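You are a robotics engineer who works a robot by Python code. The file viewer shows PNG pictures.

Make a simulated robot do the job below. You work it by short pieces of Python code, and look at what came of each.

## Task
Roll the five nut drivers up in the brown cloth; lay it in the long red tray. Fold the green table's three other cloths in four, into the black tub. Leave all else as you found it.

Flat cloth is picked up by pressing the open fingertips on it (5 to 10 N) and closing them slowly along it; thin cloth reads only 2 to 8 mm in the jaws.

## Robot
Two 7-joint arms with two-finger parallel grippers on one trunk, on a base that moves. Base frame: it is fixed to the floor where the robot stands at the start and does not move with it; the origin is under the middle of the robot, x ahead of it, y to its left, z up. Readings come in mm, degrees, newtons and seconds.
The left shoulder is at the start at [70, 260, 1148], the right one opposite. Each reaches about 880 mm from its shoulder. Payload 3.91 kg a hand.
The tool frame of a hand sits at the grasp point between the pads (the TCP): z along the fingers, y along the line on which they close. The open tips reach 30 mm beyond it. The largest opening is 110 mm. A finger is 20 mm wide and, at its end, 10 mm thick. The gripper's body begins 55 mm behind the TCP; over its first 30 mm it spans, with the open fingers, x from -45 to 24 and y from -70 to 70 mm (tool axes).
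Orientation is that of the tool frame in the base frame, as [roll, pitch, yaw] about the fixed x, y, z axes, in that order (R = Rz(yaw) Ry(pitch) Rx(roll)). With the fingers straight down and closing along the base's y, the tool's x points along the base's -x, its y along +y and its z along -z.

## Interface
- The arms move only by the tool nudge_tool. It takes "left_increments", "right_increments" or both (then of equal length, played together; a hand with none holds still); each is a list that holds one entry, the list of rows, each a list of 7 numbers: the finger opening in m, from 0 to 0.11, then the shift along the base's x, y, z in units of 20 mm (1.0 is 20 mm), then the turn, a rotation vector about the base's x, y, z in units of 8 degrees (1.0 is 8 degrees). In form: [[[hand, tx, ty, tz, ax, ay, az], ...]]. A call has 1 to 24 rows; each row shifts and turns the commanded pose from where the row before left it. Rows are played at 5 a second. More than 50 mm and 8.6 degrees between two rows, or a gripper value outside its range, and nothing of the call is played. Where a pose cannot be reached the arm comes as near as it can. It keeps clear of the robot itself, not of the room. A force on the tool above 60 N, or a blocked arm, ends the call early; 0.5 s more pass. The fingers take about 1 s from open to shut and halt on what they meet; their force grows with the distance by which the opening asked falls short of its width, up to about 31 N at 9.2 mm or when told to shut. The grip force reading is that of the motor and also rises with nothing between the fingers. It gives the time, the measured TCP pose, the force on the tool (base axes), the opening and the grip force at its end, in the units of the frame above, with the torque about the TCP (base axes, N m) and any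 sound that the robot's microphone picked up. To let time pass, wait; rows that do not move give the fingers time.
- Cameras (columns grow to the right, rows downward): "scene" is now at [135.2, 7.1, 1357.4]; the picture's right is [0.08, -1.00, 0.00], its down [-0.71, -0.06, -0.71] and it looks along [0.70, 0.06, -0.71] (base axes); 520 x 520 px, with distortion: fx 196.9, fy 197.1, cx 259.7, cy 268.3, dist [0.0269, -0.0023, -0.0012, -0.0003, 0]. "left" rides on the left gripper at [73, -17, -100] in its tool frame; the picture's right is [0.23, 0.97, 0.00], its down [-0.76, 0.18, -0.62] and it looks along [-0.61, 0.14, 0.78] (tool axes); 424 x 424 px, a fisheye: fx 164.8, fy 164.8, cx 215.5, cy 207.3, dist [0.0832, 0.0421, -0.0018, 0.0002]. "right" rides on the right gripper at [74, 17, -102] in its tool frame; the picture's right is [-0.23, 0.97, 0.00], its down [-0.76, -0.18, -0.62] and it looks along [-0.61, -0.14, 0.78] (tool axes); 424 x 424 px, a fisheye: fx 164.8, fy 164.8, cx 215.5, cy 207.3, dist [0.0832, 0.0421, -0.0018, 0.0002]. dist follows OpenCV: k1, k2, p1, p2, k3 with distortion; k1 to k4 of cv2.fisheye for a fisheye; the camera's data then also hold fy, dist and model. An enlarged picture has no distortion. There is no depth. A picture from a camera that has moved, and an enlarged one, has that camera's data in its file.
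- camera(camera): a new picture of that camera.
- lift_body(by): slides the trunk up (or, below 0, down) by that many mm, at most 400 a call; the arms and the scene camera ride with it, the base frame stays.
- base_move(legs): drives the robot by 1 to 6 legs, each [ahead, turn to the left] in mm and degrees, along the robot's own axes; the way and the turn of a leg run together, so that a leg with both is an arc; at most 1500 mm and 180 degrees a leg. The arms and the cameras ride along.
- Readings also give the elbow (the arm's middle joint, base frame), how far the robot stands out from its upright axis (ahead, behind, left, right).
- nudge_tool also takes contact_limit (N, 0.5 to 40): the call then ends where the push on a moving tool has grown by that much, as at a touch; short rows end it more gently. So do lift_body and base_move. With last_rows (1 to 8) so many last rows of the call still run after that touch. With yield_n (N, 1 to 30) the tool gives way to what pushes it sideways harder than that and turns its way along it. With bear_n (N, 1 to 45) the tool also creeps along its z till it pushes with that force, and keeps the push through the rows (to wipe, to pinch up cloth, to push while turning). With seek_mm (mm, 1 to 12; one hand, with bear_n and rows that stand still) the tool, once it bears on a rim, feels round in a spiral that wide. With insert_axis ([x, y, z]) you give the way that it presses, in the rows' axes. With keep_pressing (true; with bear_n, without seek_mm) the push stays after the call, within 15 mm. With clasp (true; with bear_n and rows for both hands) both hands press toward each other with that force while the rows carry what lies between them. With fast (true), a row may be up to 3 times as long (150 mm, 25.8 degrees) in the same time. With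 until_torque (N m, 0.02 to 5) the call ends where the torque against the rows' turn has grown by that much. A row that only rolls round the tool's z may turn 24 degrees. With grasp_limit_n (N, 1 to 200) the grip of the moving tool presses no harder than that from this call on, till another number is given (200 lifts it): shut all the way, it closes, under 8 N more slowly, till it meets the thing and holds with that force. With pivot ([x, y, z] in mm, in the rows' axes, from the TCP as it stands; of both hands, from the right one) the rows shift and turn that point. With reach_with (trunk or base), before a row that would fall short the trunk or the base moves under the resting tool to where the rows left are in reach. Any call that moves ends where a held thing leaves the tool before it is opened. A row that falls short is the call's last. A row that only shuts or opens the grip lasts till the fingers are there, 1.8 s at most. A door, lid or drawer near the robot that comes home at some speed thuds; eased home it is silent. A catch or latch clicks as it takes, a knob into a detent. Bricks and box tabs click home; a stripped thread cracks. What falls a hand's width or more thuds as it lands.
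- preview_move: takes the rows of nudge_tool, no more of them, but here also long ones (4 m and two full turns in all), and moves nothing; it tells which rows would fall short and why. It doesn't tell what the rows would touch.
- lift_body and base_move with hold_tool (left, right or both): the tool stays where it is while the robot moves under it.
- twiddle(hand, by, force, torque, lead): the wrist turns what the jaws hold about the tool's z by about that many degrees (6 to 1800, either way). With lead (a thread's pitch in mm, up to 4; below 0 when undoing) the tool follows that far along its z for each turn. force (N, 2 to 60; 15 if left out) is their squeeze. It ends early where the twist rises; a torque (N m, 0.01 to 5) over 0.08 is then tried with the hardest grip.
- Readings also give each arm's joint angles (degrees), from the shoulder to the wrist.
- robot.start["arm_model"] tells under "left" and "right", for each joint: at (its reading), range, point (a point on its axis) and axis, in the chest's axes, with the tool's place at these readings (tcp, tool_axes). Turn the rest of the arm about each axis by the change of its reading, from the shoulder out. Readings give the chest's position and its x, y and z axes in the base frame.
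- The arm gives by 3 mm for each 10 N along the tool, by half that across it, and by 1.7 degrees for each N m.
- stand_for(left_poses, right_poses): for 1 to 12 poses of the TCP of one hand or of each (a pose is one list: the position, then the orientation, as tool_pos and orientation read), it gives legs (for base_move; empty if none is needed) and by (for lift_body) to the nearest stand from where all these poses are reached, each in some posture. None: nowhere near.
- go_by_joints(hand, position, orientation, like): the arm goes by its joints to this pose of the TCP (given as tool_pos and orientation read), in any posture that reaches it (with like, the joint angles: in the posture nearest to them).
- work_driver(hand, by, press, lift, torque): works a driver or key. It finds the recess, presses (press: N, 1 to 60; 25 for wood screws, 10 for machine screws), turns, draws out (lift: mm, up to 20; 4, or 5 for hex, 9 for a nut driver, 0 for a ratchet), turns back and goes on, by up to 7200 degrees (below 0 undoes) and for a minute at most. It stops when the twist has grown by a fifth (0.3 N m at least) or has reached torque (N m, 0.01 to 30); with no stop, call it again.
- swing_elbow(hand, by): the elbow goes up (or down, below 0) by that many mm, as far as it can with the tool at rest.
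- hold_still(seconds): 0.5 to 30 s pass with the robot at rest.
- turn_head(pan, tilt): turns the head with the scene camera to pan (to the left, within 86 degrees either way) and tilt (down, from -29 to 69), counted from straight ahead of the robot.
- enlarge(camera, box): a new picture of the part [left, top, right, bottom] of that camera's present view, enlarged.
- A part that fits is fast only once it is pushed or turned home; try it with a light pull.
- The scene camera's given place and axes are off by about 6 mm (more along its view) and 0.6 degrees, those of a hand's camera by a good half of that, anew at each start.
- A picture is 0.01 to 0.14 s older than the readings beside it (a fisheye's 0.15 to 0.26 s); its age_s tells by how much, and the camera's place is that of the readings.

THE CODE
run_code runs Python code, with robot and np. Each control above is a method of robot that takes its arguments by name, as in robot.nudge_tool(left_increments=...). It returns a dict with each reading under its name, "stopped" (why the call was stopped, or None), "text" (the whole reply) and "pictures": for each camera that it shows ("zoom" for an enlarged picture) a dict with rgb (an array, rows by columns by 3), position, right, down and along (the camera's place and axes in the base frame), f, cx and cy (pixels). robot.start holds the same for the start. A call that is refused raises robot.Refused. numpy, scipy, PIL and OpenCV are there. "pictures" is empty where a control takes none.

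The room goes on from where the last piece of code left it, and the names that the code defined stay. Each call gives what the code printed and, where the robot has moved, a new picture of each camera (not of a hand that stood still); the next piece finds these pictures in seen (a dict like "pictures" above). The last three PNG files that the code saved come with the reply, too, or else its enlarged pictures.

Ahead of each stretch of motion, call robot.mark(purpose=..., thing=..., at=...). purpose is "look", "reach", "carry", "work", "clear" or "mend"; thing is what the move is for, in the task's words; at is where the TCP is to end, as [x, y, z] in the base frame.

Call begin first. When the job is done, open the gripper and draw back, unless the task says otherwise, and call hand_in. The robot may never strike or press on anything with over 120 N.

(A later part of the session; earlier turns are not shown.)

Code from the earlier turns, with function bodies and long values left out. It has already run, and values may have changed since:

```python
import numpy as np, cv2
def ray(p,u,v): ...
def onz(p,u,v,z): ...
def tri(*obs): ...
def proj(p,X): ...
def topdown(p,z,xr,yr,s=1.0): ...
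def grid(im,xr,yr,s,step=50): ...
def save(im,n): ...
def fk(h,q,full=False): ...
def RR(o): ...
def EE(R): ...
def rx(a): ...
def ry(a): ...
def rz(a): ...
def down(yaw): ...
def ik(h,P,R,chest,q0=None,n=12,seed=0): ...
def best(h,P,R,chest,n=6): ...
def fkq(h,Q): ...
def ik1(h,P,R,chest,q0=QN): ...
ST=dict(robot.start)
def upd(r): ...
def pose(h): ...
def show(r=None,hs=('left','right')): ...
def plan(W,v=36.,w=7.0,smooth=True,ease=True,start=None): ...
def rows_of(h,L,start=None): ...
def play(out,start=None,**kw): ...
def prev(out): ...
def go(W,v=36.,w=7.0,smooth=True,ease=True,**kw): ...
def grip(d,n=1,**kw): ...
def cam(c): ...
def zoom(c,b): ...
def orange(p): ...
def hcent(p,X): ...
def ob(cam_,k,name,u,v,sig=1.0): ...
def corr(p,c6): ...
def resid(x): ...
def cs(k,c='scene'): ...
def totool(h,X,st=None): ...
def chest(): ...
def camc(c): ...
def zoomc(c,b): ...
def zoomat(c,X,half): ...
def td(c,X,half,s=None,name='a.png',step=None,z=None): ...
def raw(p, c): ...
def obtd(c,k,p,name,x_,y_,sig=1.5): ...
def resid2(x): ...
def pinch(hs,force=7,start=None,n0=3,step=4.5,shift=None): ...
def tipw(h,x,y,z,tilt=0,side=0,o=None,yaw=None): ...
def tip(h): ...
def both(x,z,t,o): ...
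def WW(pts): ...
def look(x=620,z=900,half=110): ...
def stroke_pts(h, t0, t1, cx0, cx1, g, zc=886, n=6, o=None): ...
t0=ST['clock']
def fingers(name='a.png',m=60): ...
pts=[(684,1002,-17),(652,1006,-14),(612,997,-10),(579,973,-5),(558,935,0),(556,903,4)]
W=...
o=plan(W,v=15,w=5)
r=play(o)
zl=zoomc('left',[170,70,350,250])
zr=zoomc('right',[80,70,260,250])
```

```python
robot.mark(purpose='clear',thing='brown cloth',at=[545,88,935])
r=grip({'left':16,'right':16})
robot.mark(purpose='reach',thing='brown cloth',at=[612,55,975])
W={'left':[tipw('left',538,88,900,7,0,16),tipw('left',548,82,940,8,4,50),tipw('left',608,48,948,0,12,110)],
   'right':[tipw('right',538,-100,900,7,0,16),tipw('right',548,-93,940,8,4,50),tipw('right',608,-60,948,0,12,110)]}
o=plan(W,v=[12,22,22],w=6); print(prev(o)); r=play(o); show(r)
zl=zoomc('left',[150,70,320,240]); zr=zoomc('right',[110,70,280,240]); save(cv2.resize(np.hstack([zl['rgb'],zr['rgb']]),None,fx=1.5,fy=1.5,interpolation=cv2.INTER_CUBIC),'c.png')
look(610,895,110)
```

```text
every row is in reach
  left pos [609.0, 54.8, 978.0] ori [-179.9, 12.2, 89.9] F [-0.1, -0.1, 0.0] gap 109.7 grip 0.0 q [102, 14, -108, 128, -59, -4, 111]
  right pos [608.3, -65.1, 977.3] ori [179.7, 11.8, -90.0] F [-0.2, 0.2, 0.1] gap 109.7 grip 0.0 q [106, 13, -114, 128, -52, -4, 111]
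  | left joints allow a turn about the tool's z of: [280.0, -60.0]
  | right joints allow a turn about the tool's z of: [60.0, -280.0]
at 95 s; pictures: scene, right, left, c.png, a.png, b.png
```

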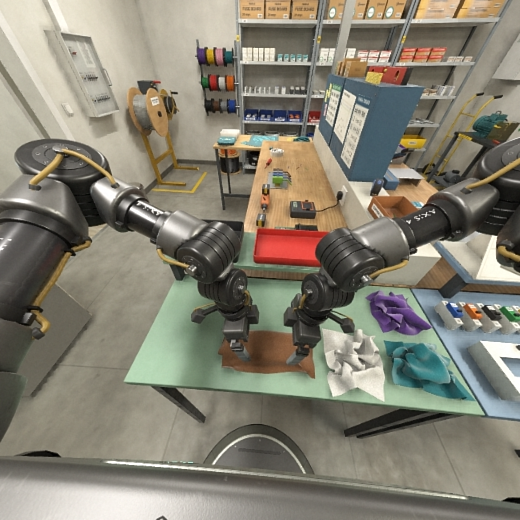

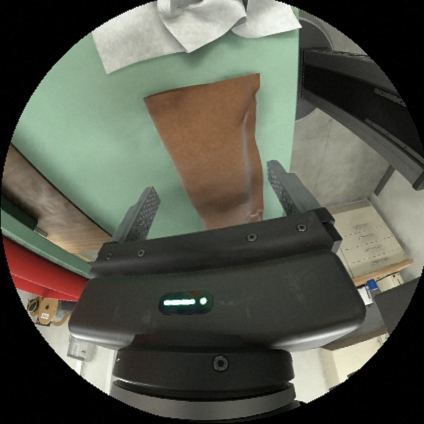

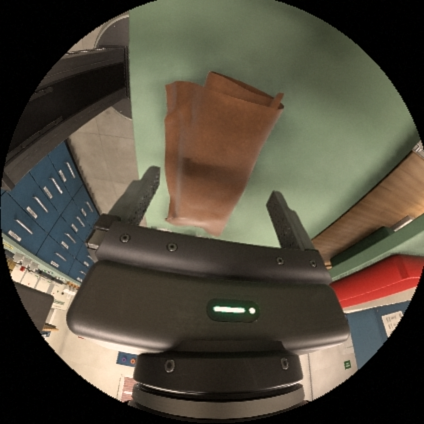

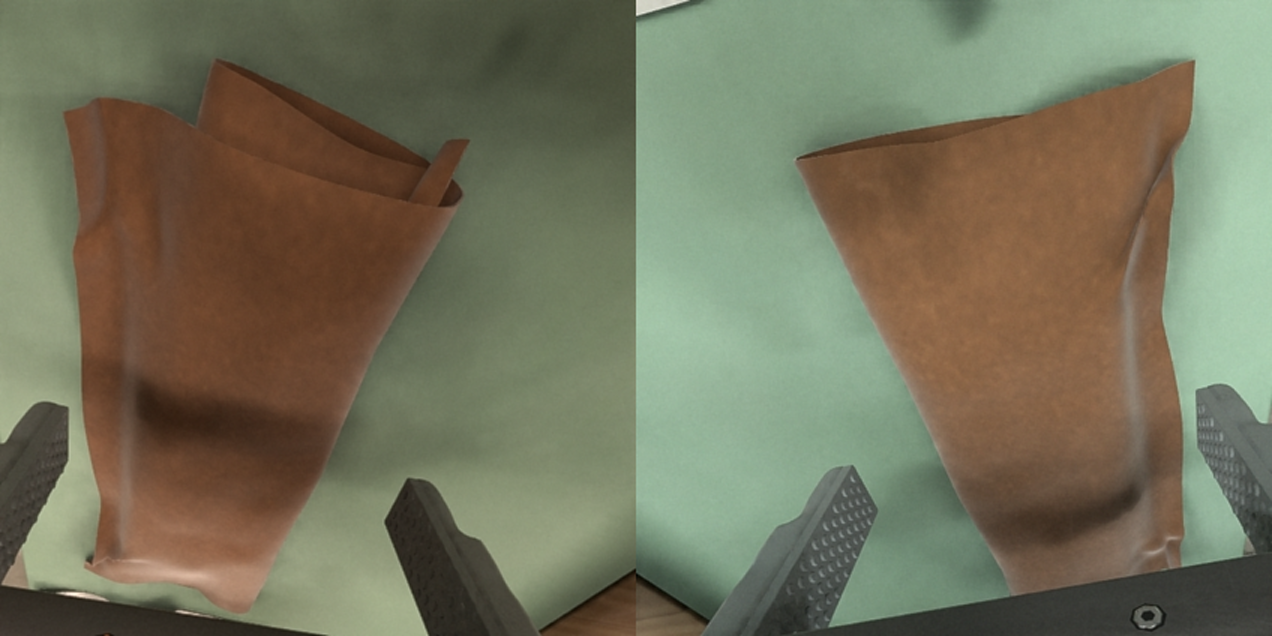

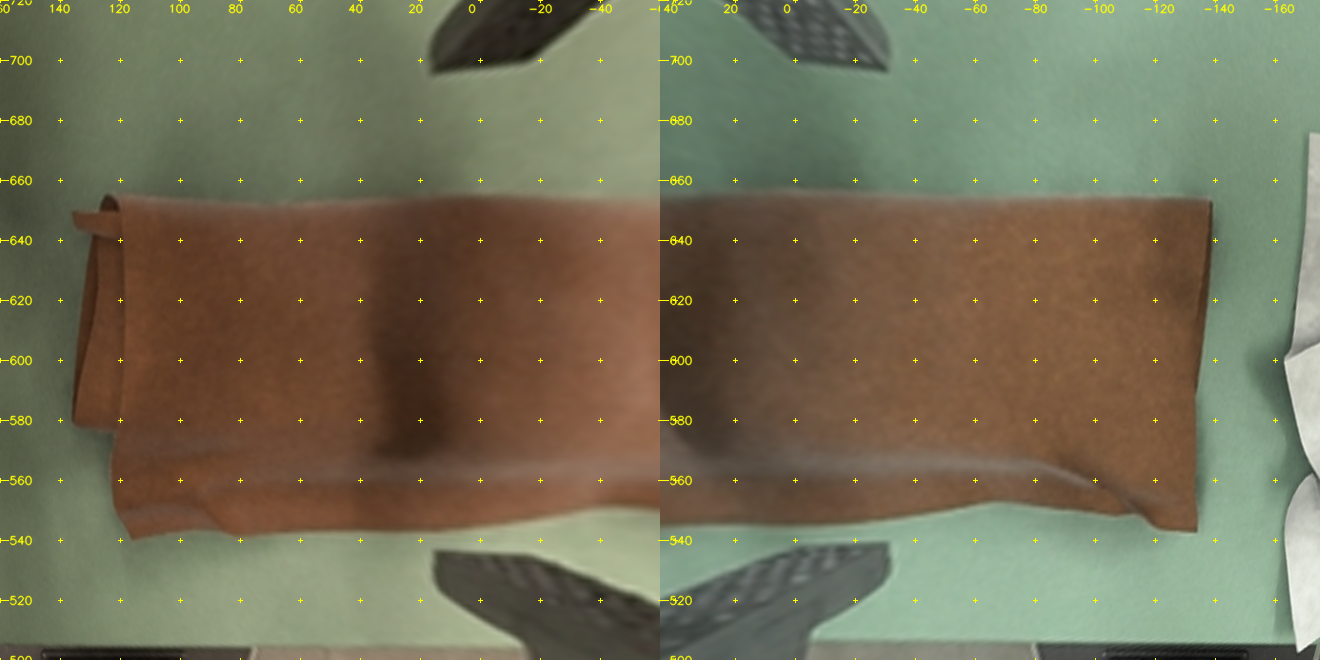

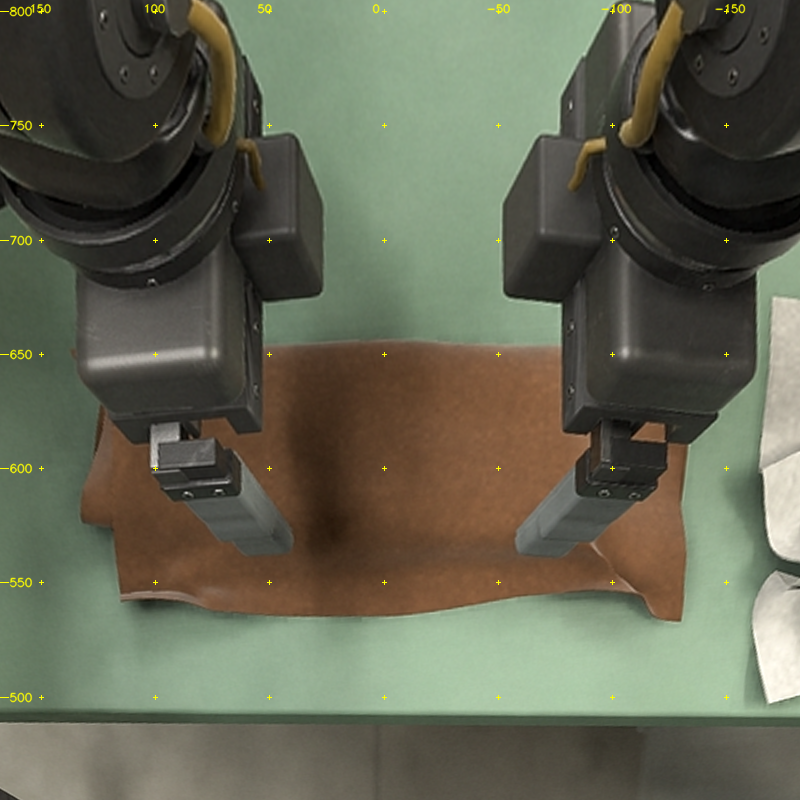

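```python
robot.mark(purpose='work',thing='brown cloth',at=[668,55,934])
W={'left':[tipw('left',592,52,925,0,6,20),tipw('left',590,52,906,0,6,16)],'right':[tipw('right',592,-62,925,0,6,20),tipw('right',590,-62,906,0,6,16)]}
o=plan(W,v=[9,8],w=6); print(prev(o)); r=play(o); show(r)
rows=[[0.016,0,0,0,0,0,0]]*3+[[0.016,0.25,0,0,0,0,0]]+[[0.016,0.42,0,0,0,0,0]]*8+[[0.016,0.25,0,0,0,0,0]]
r=upd(robot.nudge_tool(left_increments=[rows],right_increments=[rows],bear_n=3)); show(r)
zl=zoomc('left',[150,70,320,240]); zr=zoomc('right',[110,70,280,240]); save(cv2.resize(np.hstack([zl['rgb'],zr['rgb']]),None,fx=1.5,fy=1.5,interpolation=cv2.INTER_CUBIC),'c.png')
look(645,895,110)
```

```text
every row is in reach
  left pos [589.0, 54.5, 935.6] ori [179.7, 5.8, 90.2] F [-0.1, 0.0, 0.2] gap 15.4 grip 0.1 q [98, 7, -112, 127, -62, -8, 117]
  right pos [590.3, -66.0, 936.5] ori [-179.8, 6.2, -90.0] F [-0.1, 0.0, 0.1] gap 15.6 grip 0.1 q [103, 6, -119, 128, -54, -8, 115]
  | left joints allow a turn about the tool's z of: [290.0, -50.0]
  | right joints allow a turn about the tool's z of: [50.0, -290.0]
  left pos [666.7, 54.4, 932.3] ori [179.7, 5.9, 90.1] F [-0.3, 0.0, 0.1] gap 15.4 grip 0.0 q [98, 10, -112, 112, -61, -1, 100]
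  right pos [667.1, -65.4, 933.0] ori [-179.9, 6.1, -90.0] F [-0.6, -0.7, 3.3] gap 15.6 grip 0.1 q [102, 9, -119, 113, -54, 0, 100]
  | left joints allow a turn about the tool's z of: [280.0, -70.0]
  | right joints allow a turn about the tool's z of: [70.0, -280.0]
at 100 s; pictures: scene, right, left, c.png, a.png, b.png
```

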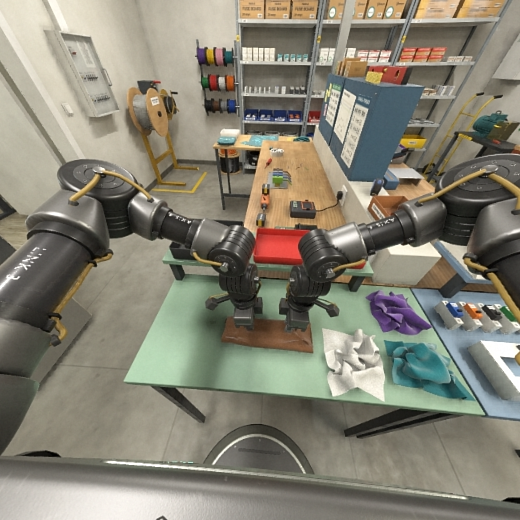

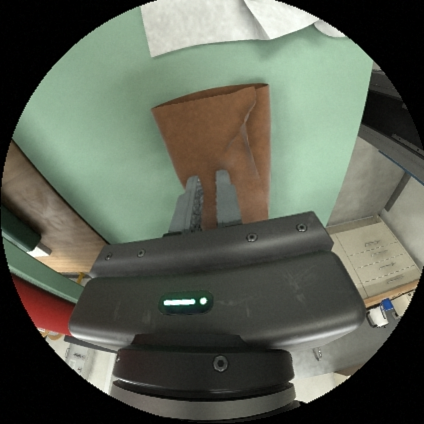

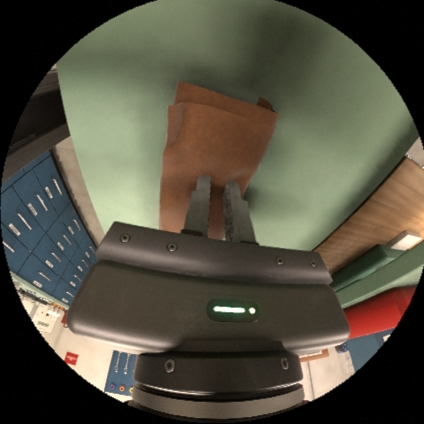

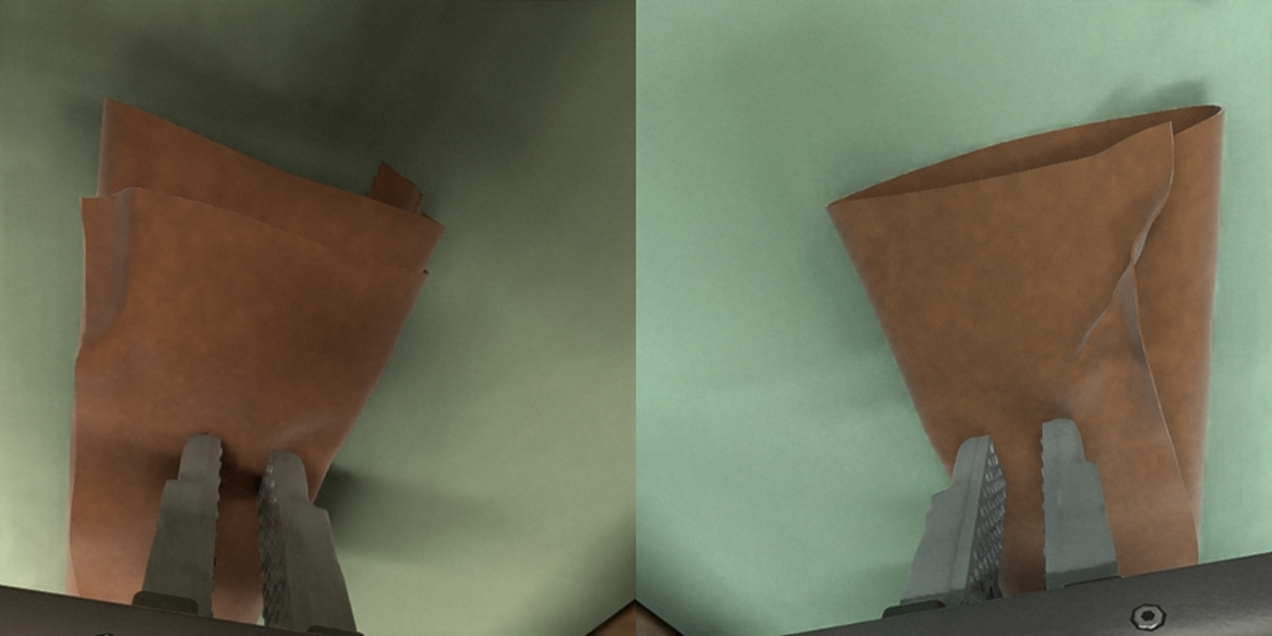

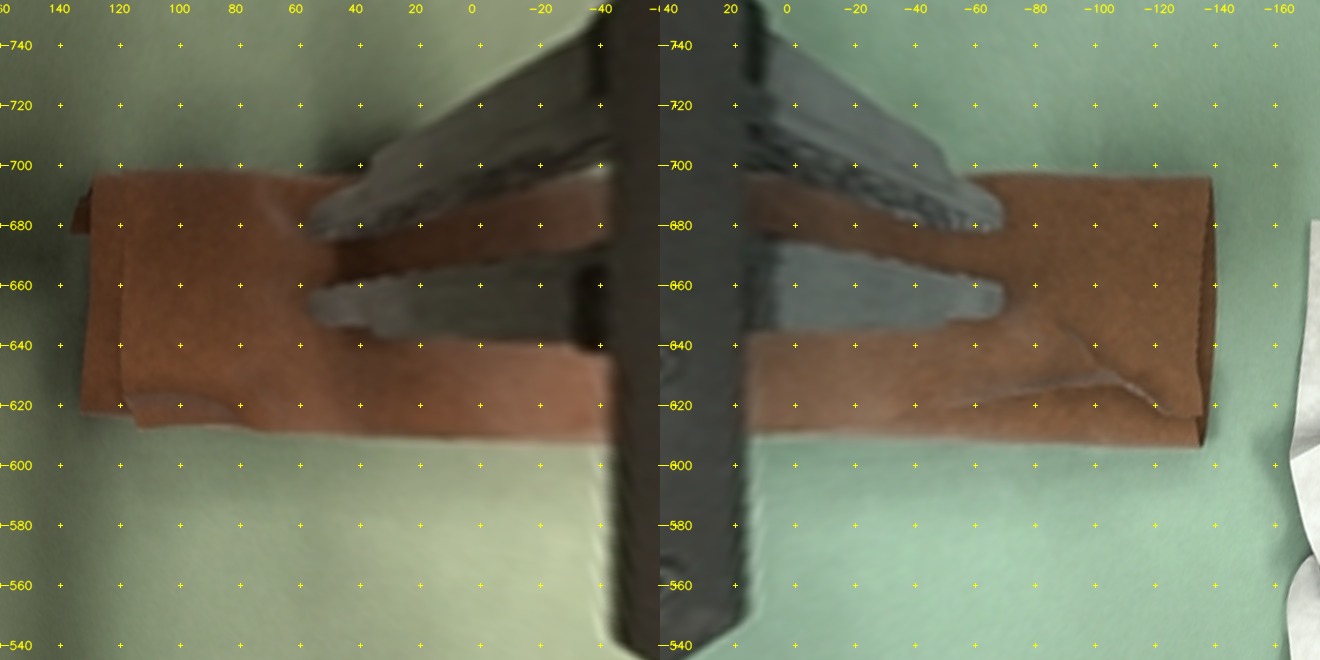

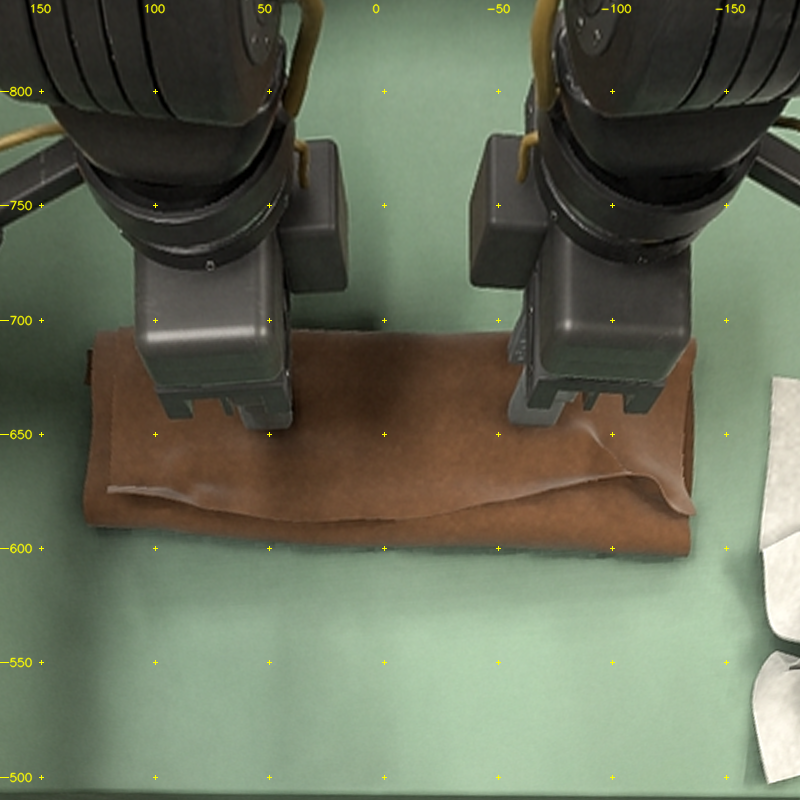

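```python
a=zoomc('left',[150,70,230,160]); b=zoomc('right',[205,70,290,170]); c=zoomc('left',[230,75,300,140])
save(cv2.resize(np.hstack([a['rgb'],b['rgb'],c['rgb']]),None,fx=1.2,fy=1.2,interpolation=cv2.INTER_CUBIC),'c.png')
pa,i1=td('scene',[640,95,905],50,name=None,s=6); pb,i2=td('scene',[640,-105,905],50,name=None,s=6); save(np.hstack([i1,i2]),'a.png')
pc,i1=td('left',[640,95,905],50,name=None,s=6); pd,i2=td('right',[640,-105,905],50,name=None,s=6); save(np.hstack([i1,i2]),'b.png')
```

```text
at 100 s; pictures: c.png, a.png, b.png
```

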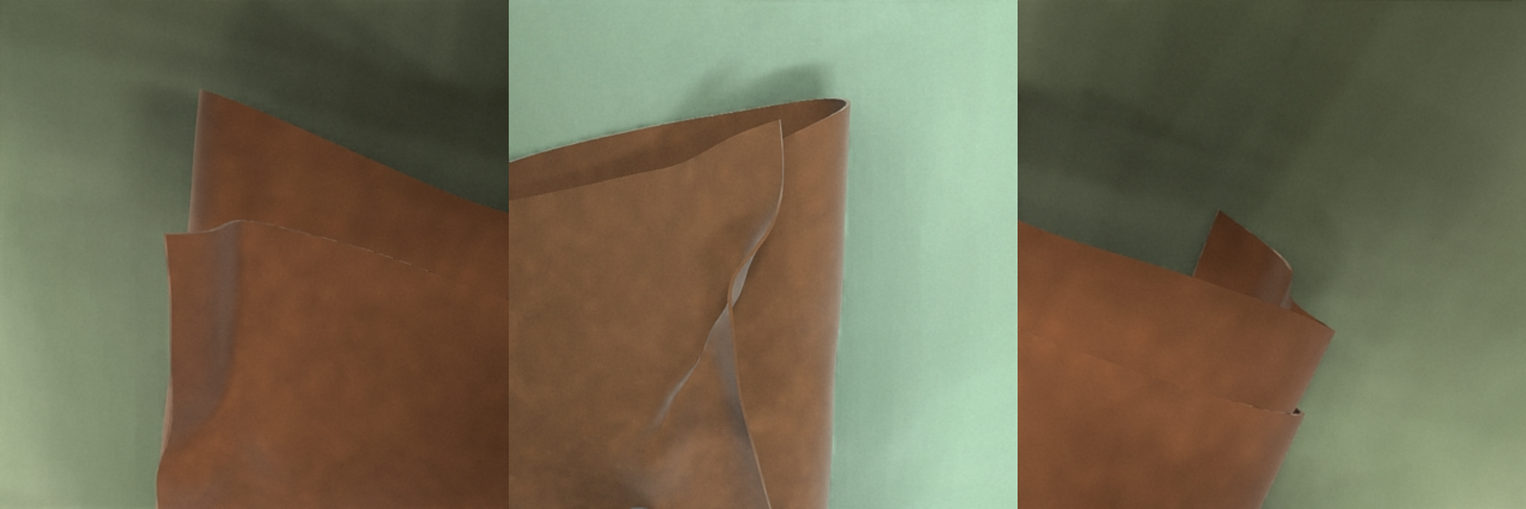

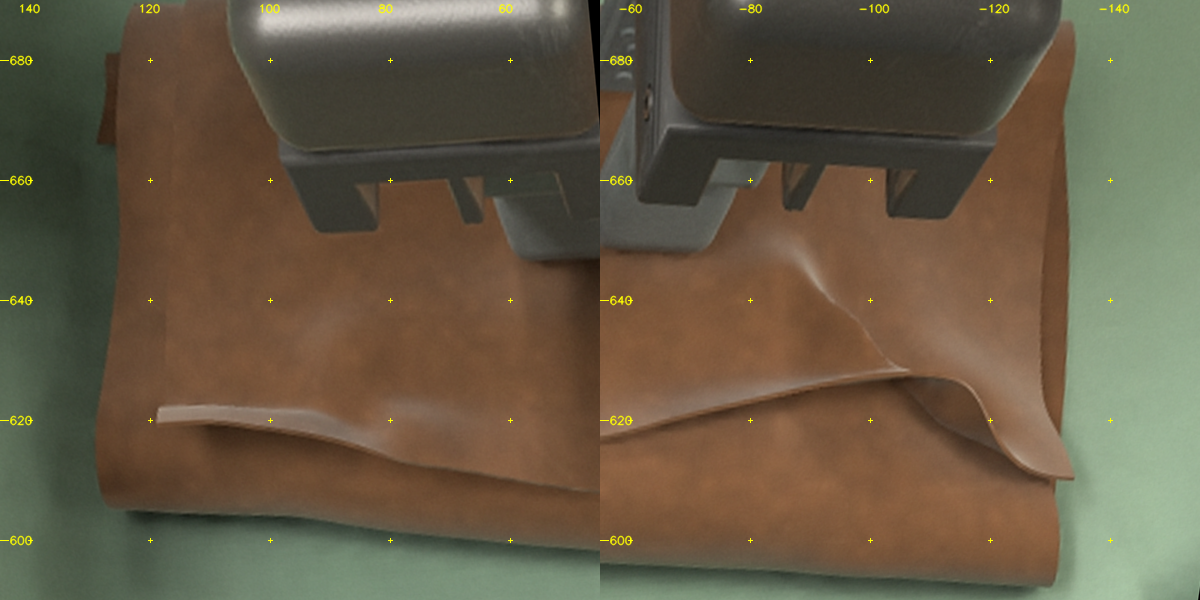

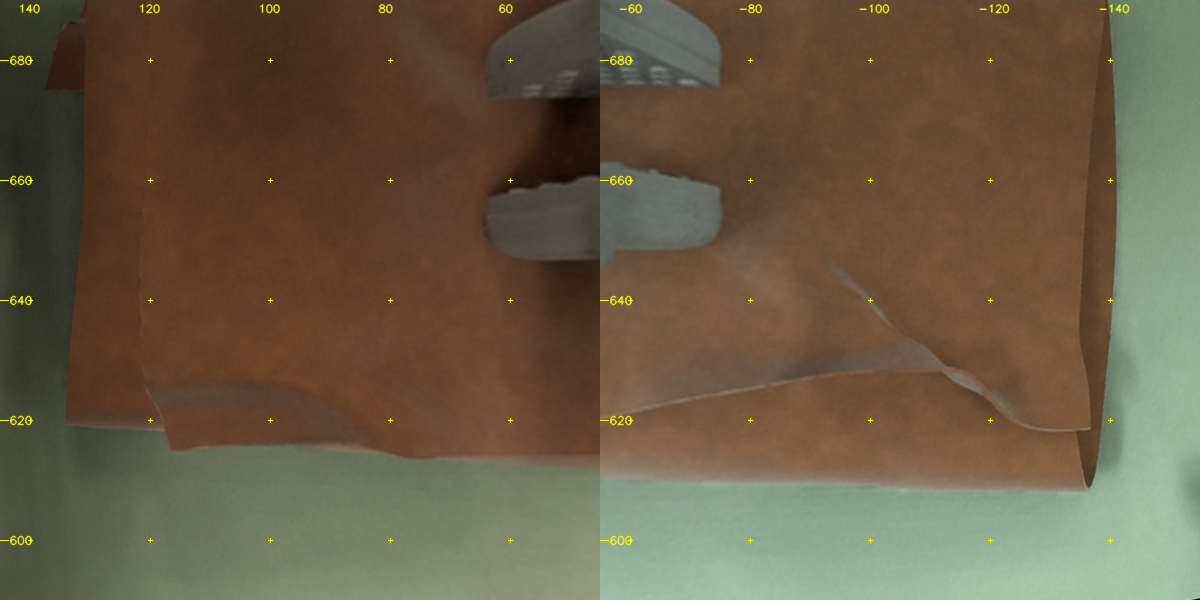

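```python
robot.mark(purpose='work',thing='brown cloth',at=[686,55,933])
rows=[[0.016,0,0,0,0,0,0]]*1+[[0.016,0.32,0,0,0,0,0]]*3
r=upd(robot.nudge_tool(left_increments=[rows],right_increments=[rows],bear_n=3)); show(r)
robot.mark(purpose='reach',thing='brown cloth',at=[638,102,950])
W={'left':[tipw('left',686,54,922,0,6,18),tipw('left',638,102,922,0,0,24)],'right':[tipw('right',686,-64,922,0,6,18),tipw('right',646,-112,922,0,0,24)]}
o=plan(W,v=[16,22],w=6); r=play(o); show(r)
pa,i1=td('scene',[650,95,905],50,name=None,s=6); pb,i2=td('scene',[650,-105,905],50,name=None,s=6); save(np.hstack([i1,i2]),'a.png')
pc,i1=td('left',[650,95,905],50,name=None,s=6); pd,i2=td('right',[650,-105,905],50,name=None,s=6); save(np.hstack([i1,i2]),'b.png')
fingers('c.png',70)
```

```text
left pos [685.5, 54.3, 930.9] ori [179.7, 5.9, 90.2] F [-1.3, -0.1, 3.2] gap 15.6 grip 1.2 q [97, 10, -112, 108, -61, 0, 96]
  right pos [686.6, -65.1, 932.2] ori [-179.9, 6.1, -90.0] F [0.2, 0.0, 1.0] gap 15.6 grip 0.3 q [102, 9, -119, 109, -54, 1, 97]
  | left joints allow a turn about the tool's z of: [280.0, -80.0]
  | right joints allow a turn about the tool's z of: [80.0, -270.0]
  left pos [638.2, 101.1, 951.0] ori [-179.9, -0.1, 89.9] F [-0.1, -0.1, 0.1] gap 24.5 grip 0.0 q [101, 12, -112, 121, -67, 0, 106]
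  right pos [645.8, -112.4, 951.4] ori [-180.0, 0.0, -89.9] F [-0.1, 0.1, -0.2] gap 23.5 grip 0.0 q [106, 11, -120, 121, -58, 0, 105]
  | left joints allow a turn about the tool's z of: [280.0, -60.0]
  | right joints allow a turn about the tool's z of: [70.0, -280.0]
at 104 s; pictures: scene, right, left, a.png, b.png, c.png
```

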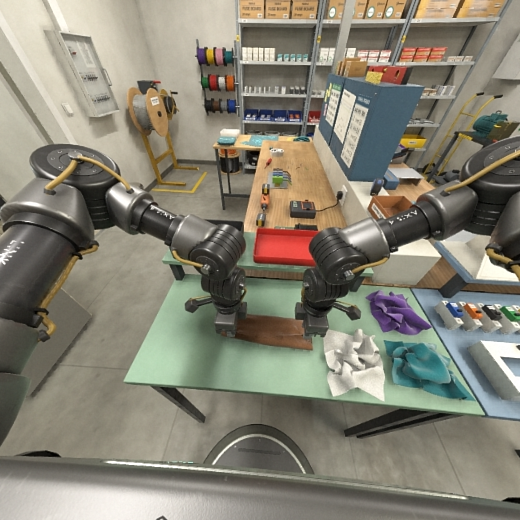

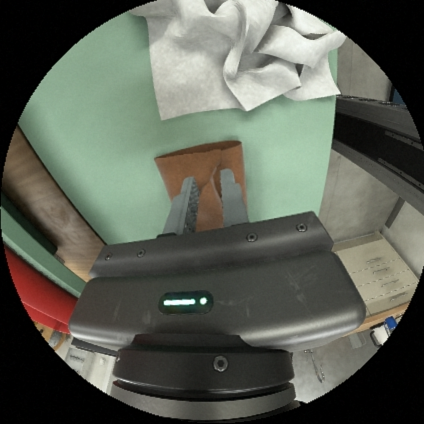

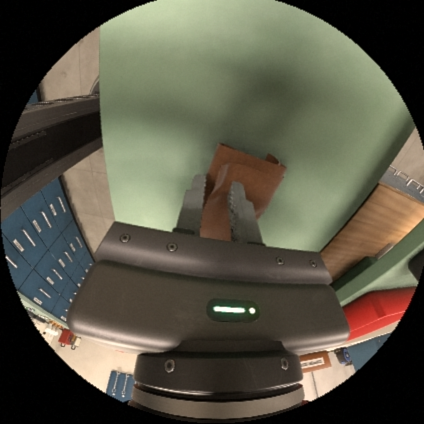

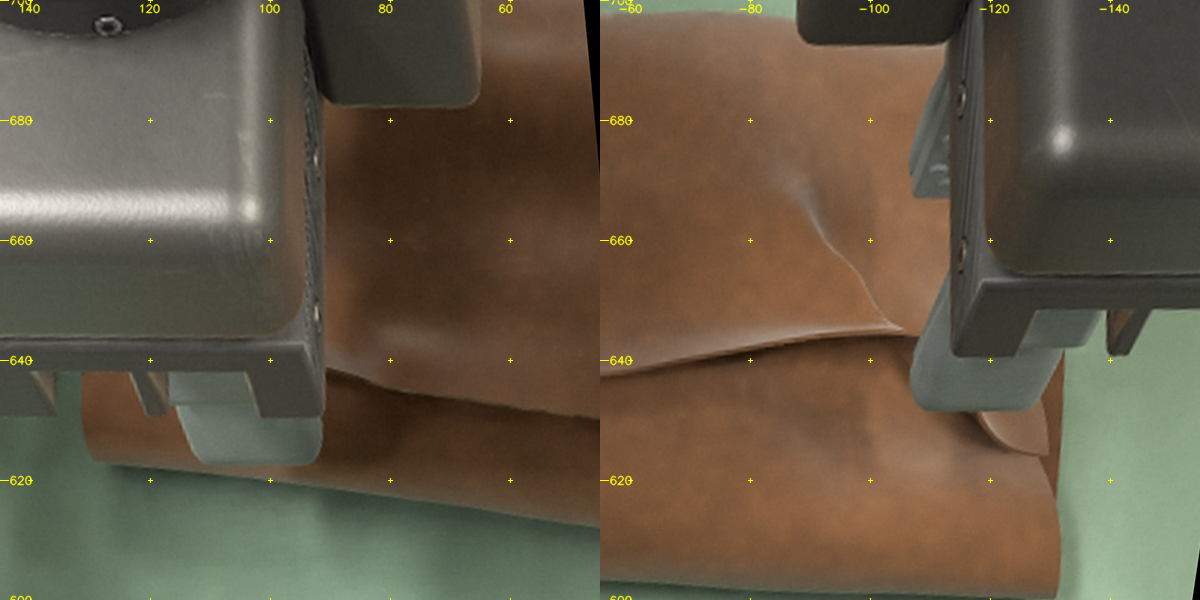

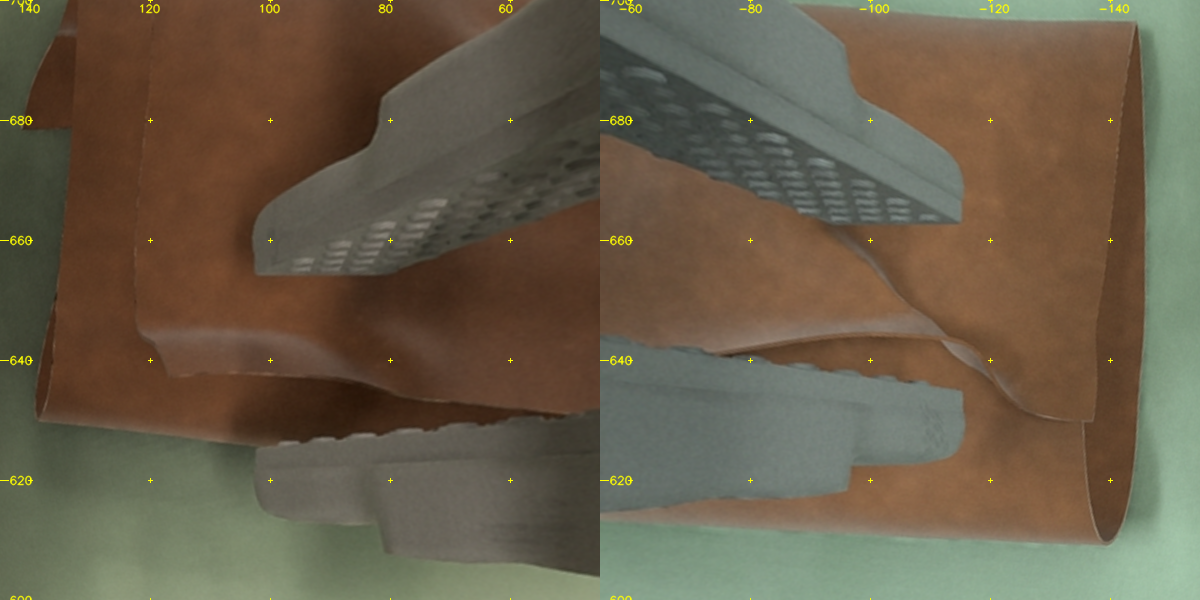

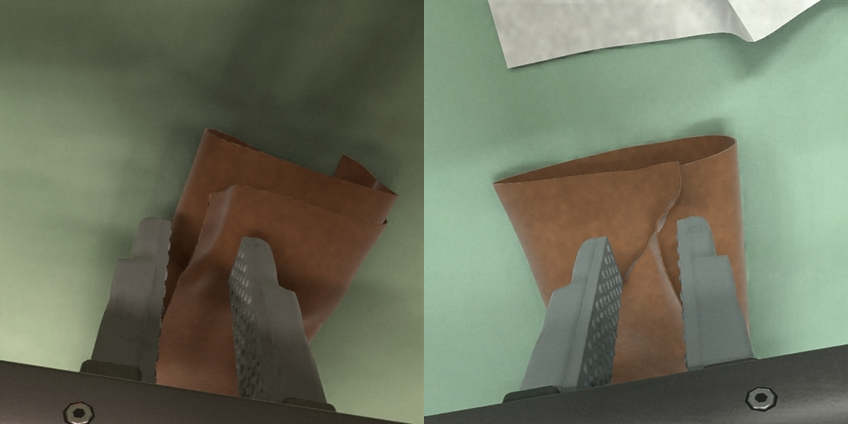

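```python
robot.mark(purpose='reach',thing='brown cloth',at=[640,103,931])
r=go({'left':[tipw('left',641,103,901,0,0,20)],'right':[tipw('right',647,-112,898.5,0,0,20)]},v=9); show(r)
r=grip({'left':0,'right':0}); show(r)
robot.mark(purpose='work',thing='brown cloth',at=[665,103,968])
r=go({'left':[tipw('left',647,103,921,-3,0,0),tipw('left',666,103,940,-8,0,0)],'right':[tipw('right',651,-112,918,-3,0,0),tipw('right',666,-112,933,-8,0,0)]},v=10); show(r)
fingers('c.png',80)
p,_=td('scene',[660,-7,900],175,name='b.png')
```

```text
left pos [640.7, 103.0, 932.6] ori [180.0, -0.1, 89.9] F [-0.1, 0.3, 3.8] gap 21.6 grip 0.0 q [99, 12, -114, 120, -66, -2, 105]
  right pos [646.8, -112.1, 928.9] ori [-180.0, -0.1, -90.0] F [0.0, 0.1, 0.0] gap 20.4 grip 0.1 q [103, 11, -121, 119, -58, -1, 103]
  | left joints allow a turn about the tool's z of: [280.0, -70.0]
  | right joints allow a turn about the tool's z of: [70.0, -280.0]
  left pos [641.0, 103.2, 932.3] ori [179.7, 0.0, 89.9] F [0.1, 0.8, 5.7] gap 1.7 grip 30.7 q [99, 12, -114, 120, -66, -3, 105]
  right pos [646.6, -111.9, 928.8] ori [-179.9, -0.1, -90.0] F [0.0, 0.1, 0.0] gap 1.4 grip 30.7 q [103, 11, -121, 119, -58, -1, 103]
  | left joints allow a turn about the tool's z of: [280.0, -70.0]
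  | right joints allow a turn about the tool's z of: [70.0, -280.0]
  left pos [662.2, 103.0, 968.6] ori [172.5, 0.1, 90.1] F [0.0, 0.1, -0.2] gap 1.7 grip 31.2 q [104, 12, -112, 123, -68, -5, 108]
  right pos [662.4, -111.5, 962.6] ori [-172.2, 0.1, -90.2] F [-0.2, 0.3, 0.0] gap 1.4 grip 31.7 q [108, 11, -120, 123, -60, -6, 108]
  | left joints allow a turn about the tool's z of: [280.0, -60.0]
  | right joints allow a turn about the tool's z of: [60.0, -280.0]
at 107 s; pictures: scene, right, left, c.png, b.png
```

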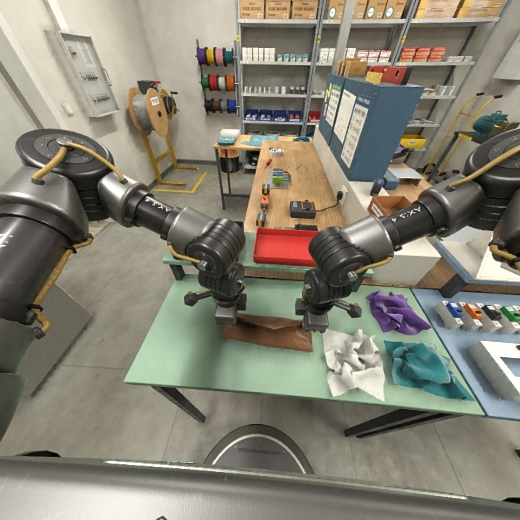

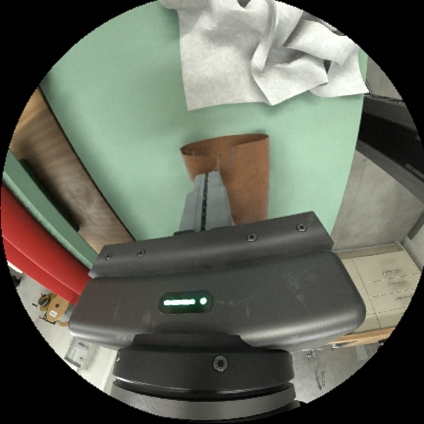

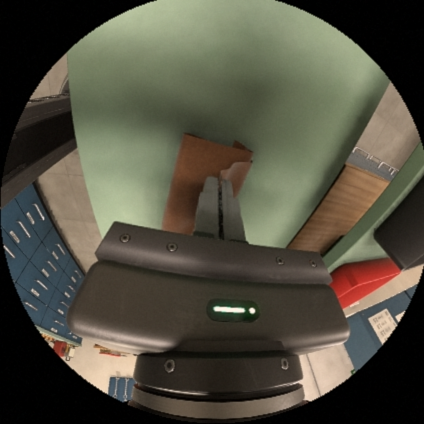

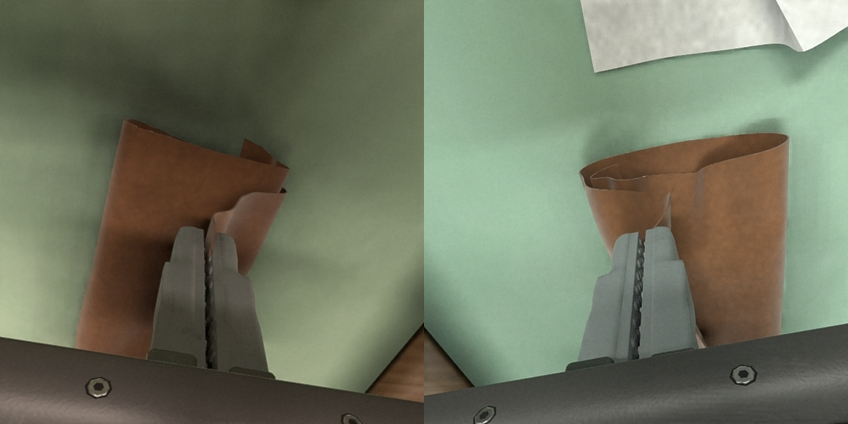

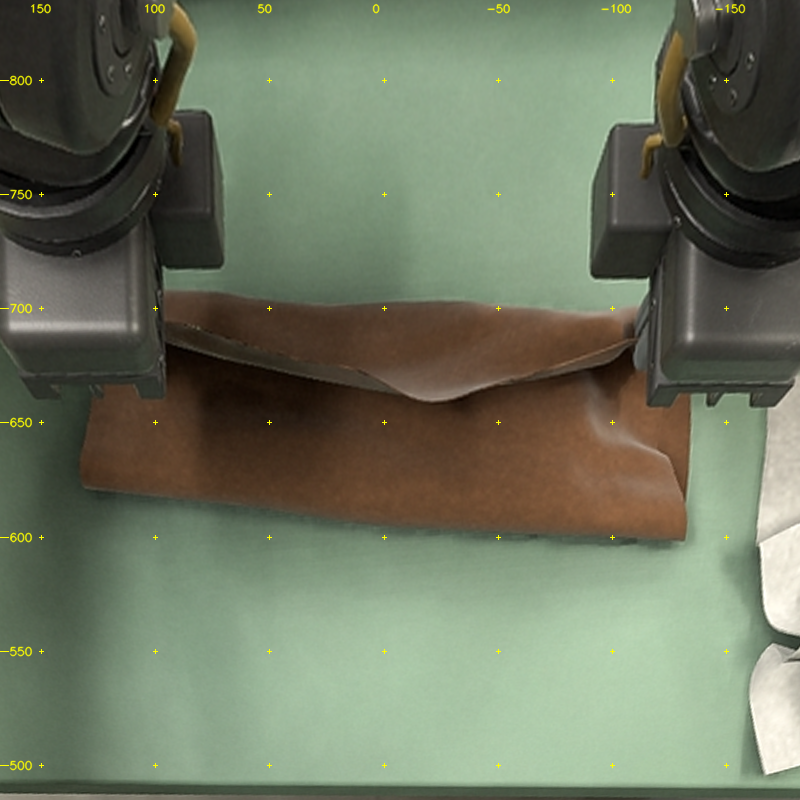

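```python
a=zoomc('right',[170,120,280,230]); pb,i2=td('scene',[655,-100,905],55,name=None,s=424/110*1.5)
i1=cv2.resize(a['rgb'],(i2.shape[1],i2.shape[0]),interpolation=cv2.INTER_CUBIC)
save(np.hstack([i1,i2]),'a.png')
```

```text
at 107 s; pictures: a.png
```

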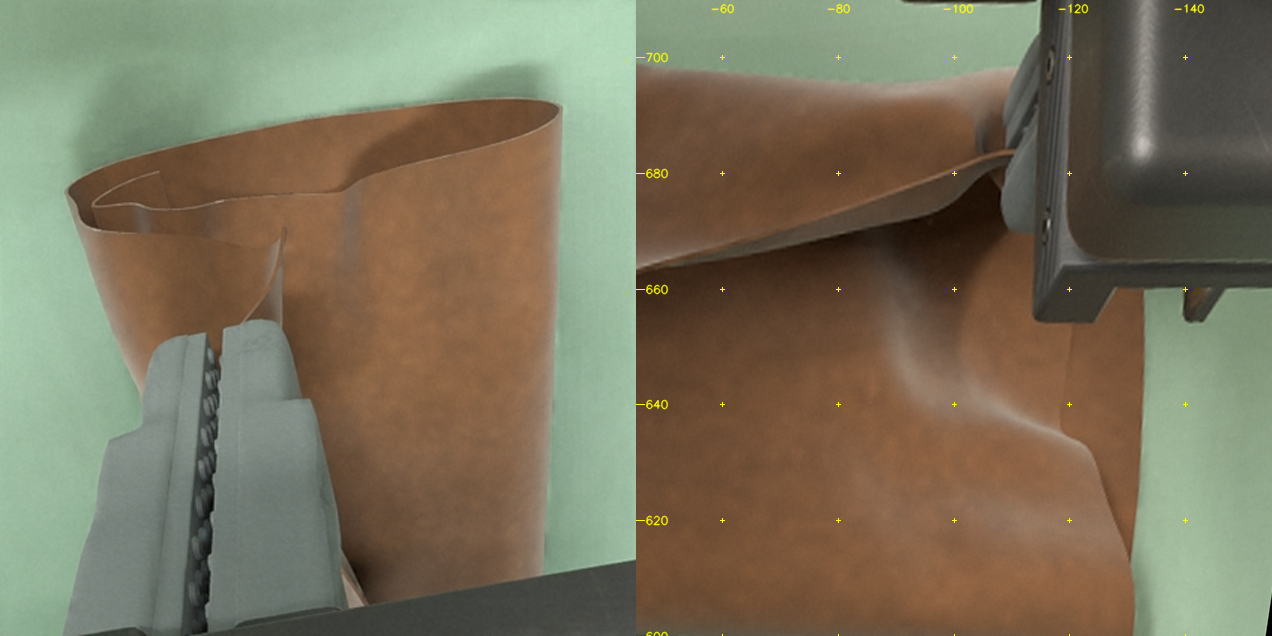

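```python
robot.mark(purpose='work',thing='brown cloth',at=[767,100,922])
W={'left':[tipw('left',703,103,952,-13,0,0),tipw('left',752,103,932,-19,0,0),tipw('left',778,103,896,-23,0,0)],
   'right':[tipw('right',694,-112,940,-13,0,0),tipw('right',735,-112,924,-19,0,0),tipw('right',756,-112,895,-23,0,0)]}
o=plan(W,v=16,w=6); print(prev(o)); r=play(o); show(r)
robot.mark(purpose='clear',thing='brown cloth',at=[760,100,945])
r=grip({'left':14,'right':14})
robot.mark(purpose='reach',thing='brown cloth',at=[660,52,955])
YL,YR,SD=48,-60,6
W={'left':[tipw('left',768,100,922,-22,0,20),tipw('left',720,75,940,-10,3,70),tipw('left',662,YL,925,0,SD,110)],
   'right':[tipw('right',748,-108,922,-22,0,20),tipw('right',705,-85,940,-10,3,70),tipw('right',652,YR,925,0,SD,110)]}
o=plan(W,v=24,w=7); print(prev(o)); r=play(o); show(r)
look(680,890,110)
```

```text
every row is in reach
  left pos [766.0, 103.4, 923.0] ori [156.8, 0.2, 90.1] F [-0.3, -0.1, 0.0] gap 1.7 grip 31.1 q [98, 11, -118, 108, -63, -23, 94]
  right pos [744.0, -112.2, 922.3] ori [-156.8, 0.3, -90.1] F [-0.2, 0.3, 0.3] gap 1.4 grip 30.5 q [102, 9, -125, 113, -58, -24, 100]
  | left joints allow a turn about the tool's z of: [270.0, -80.0]
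  | right joints allow a turn about the tool's z of: [70.0, -280.0]
every row is in reach
  left pos [661.5, 51.1, 955.2] ori [-180.0, 6.0, 89.6] F [-0.1, -0.2, 0.2] gap 109.9 grip 0.1 q [99, 10, -109, 114, -64, 0, 102]
  right pos [651.7, -62.9, 955.6] ori [179.8, 5.9, -89.8] F [0.1, 0.0, -0.2] gap 109.9 grip 0.1 q [104, 9, -116, 117, -56, 1, 104]
  | left joints allow a turn about the tool's z of: [280.0, -70.0]
  | right joints allow a turn about the tool's z of: [70.0, -280.0]
at 112 s; pictures: scene, right, left, a.png, b.png
```

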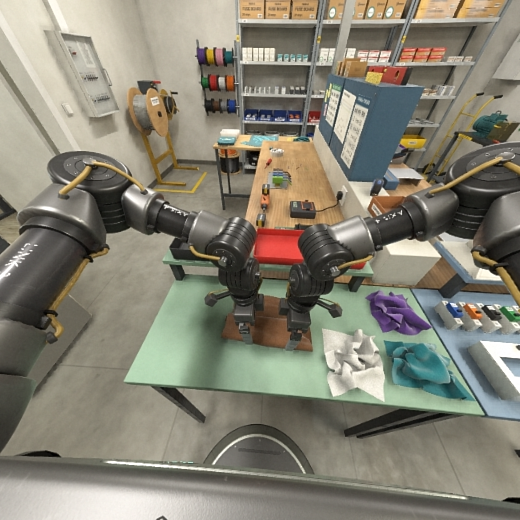

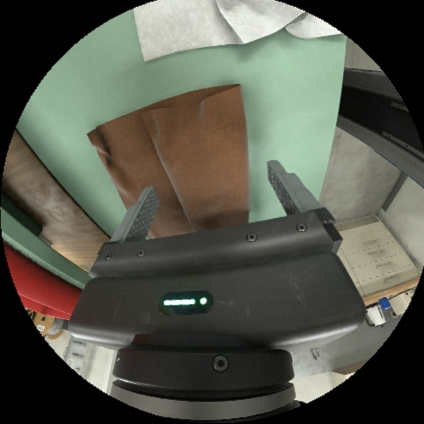

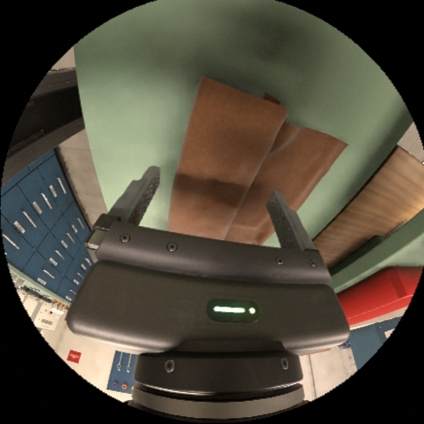

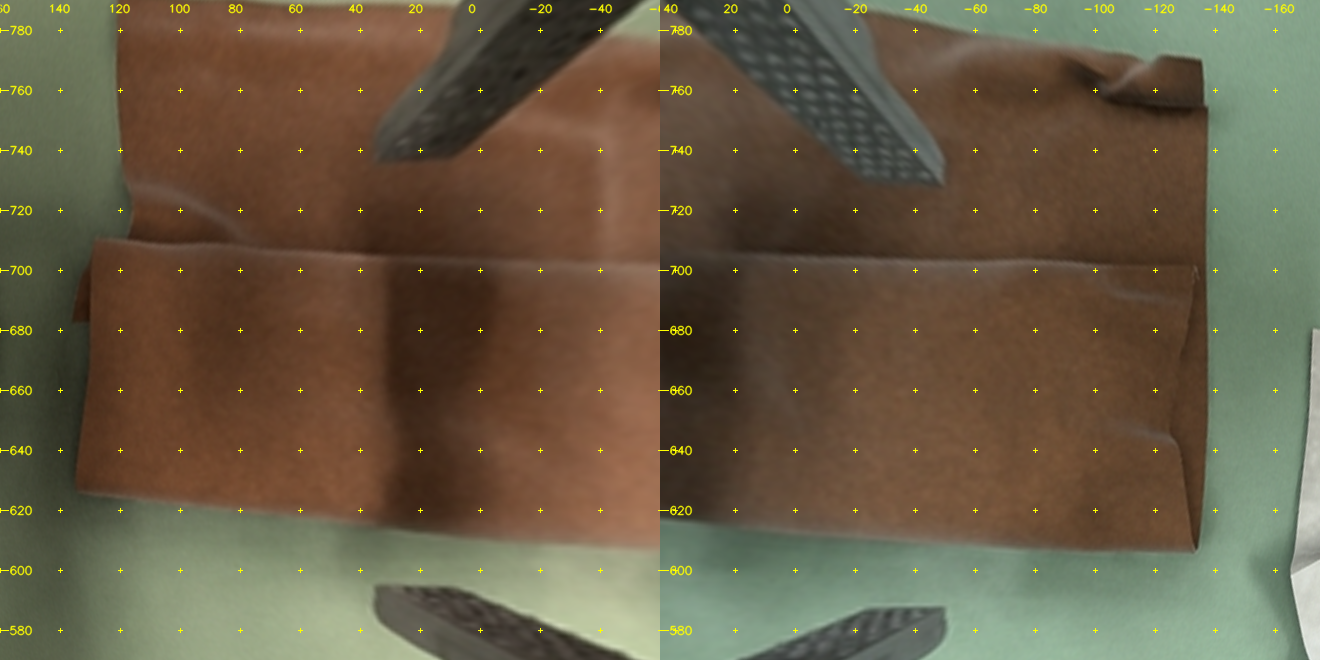

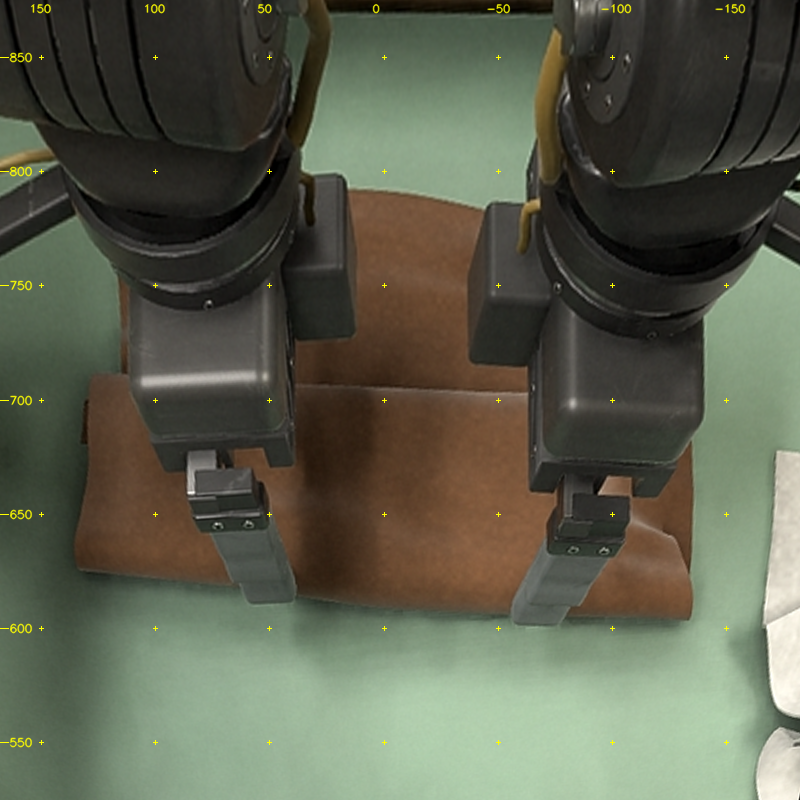

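```python
robot.mark(purpose='work',thing='brown cloth',at=[635,51,918])
r=go({'left':[tipw('left',661.5,YL,888,0,SD,110)],'right':[tipw('right',656,YR,888,0,SD,110)]},v=14); show(r)
W={'left':[tipw('left',660,YL,888,0,SD,92),tipw('left',635,YL,888,0,SD,42)],'right':[tipw('right',655,YR,888,0,SD,92),tipw('right',632,YR,888,0,SD,44)]}
r=go(W,v=[0.8,2.6],ease=False,smooth=False,grasp_limit_n=14); r=grip({'left':42,'right':44},1); show(r)
look(680,890,110)
```

```text
left pos [661.8, 51.1, 917.7] ori [180.0, 6.0, 90.1] F [0.0, -0.2, 0.4] gap 109.9 grip 0.0 q [95, 10, -111, 111, -62, -3, 100]
  right pos [655.9, -62.5, 917.1] ori [-179.8, 5.9, -89.8] F [-0.1, 0.0, 0.0] gap 109.9 grip 0.0 q [99, 8, -119, 114, -55, -3, 101]
  | left joints allow a turn about the tool's z of: [280.0, -70.0]
  | right joints allow a turn about the tool's z of: [70.0, -280.0]
  left pos [634.2, 50.9, 917.9] ori [-179.8, 6.0, 90.0] F [0.1, -0.2, 0.4] gap 40.3 grip 1.4 q [95, 9, -112, 117, -62, -6, 105]
  right pos [632.4, -63.5, 918.4] ori [179.9, 6.3, -90.4] F [0.4, -0.4, 1.9] gap 50.4 grip 5.4 q [100, 8, -119, 118, -54, -5, 106]
  | left joints allow a turn about the tool's z of: [280.0, -70.0]
  | right joints allow a turn about the tool's z of: [60.0, -280.0]
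at 119 s; pictures: scene, right, left, a.png, b.png
```

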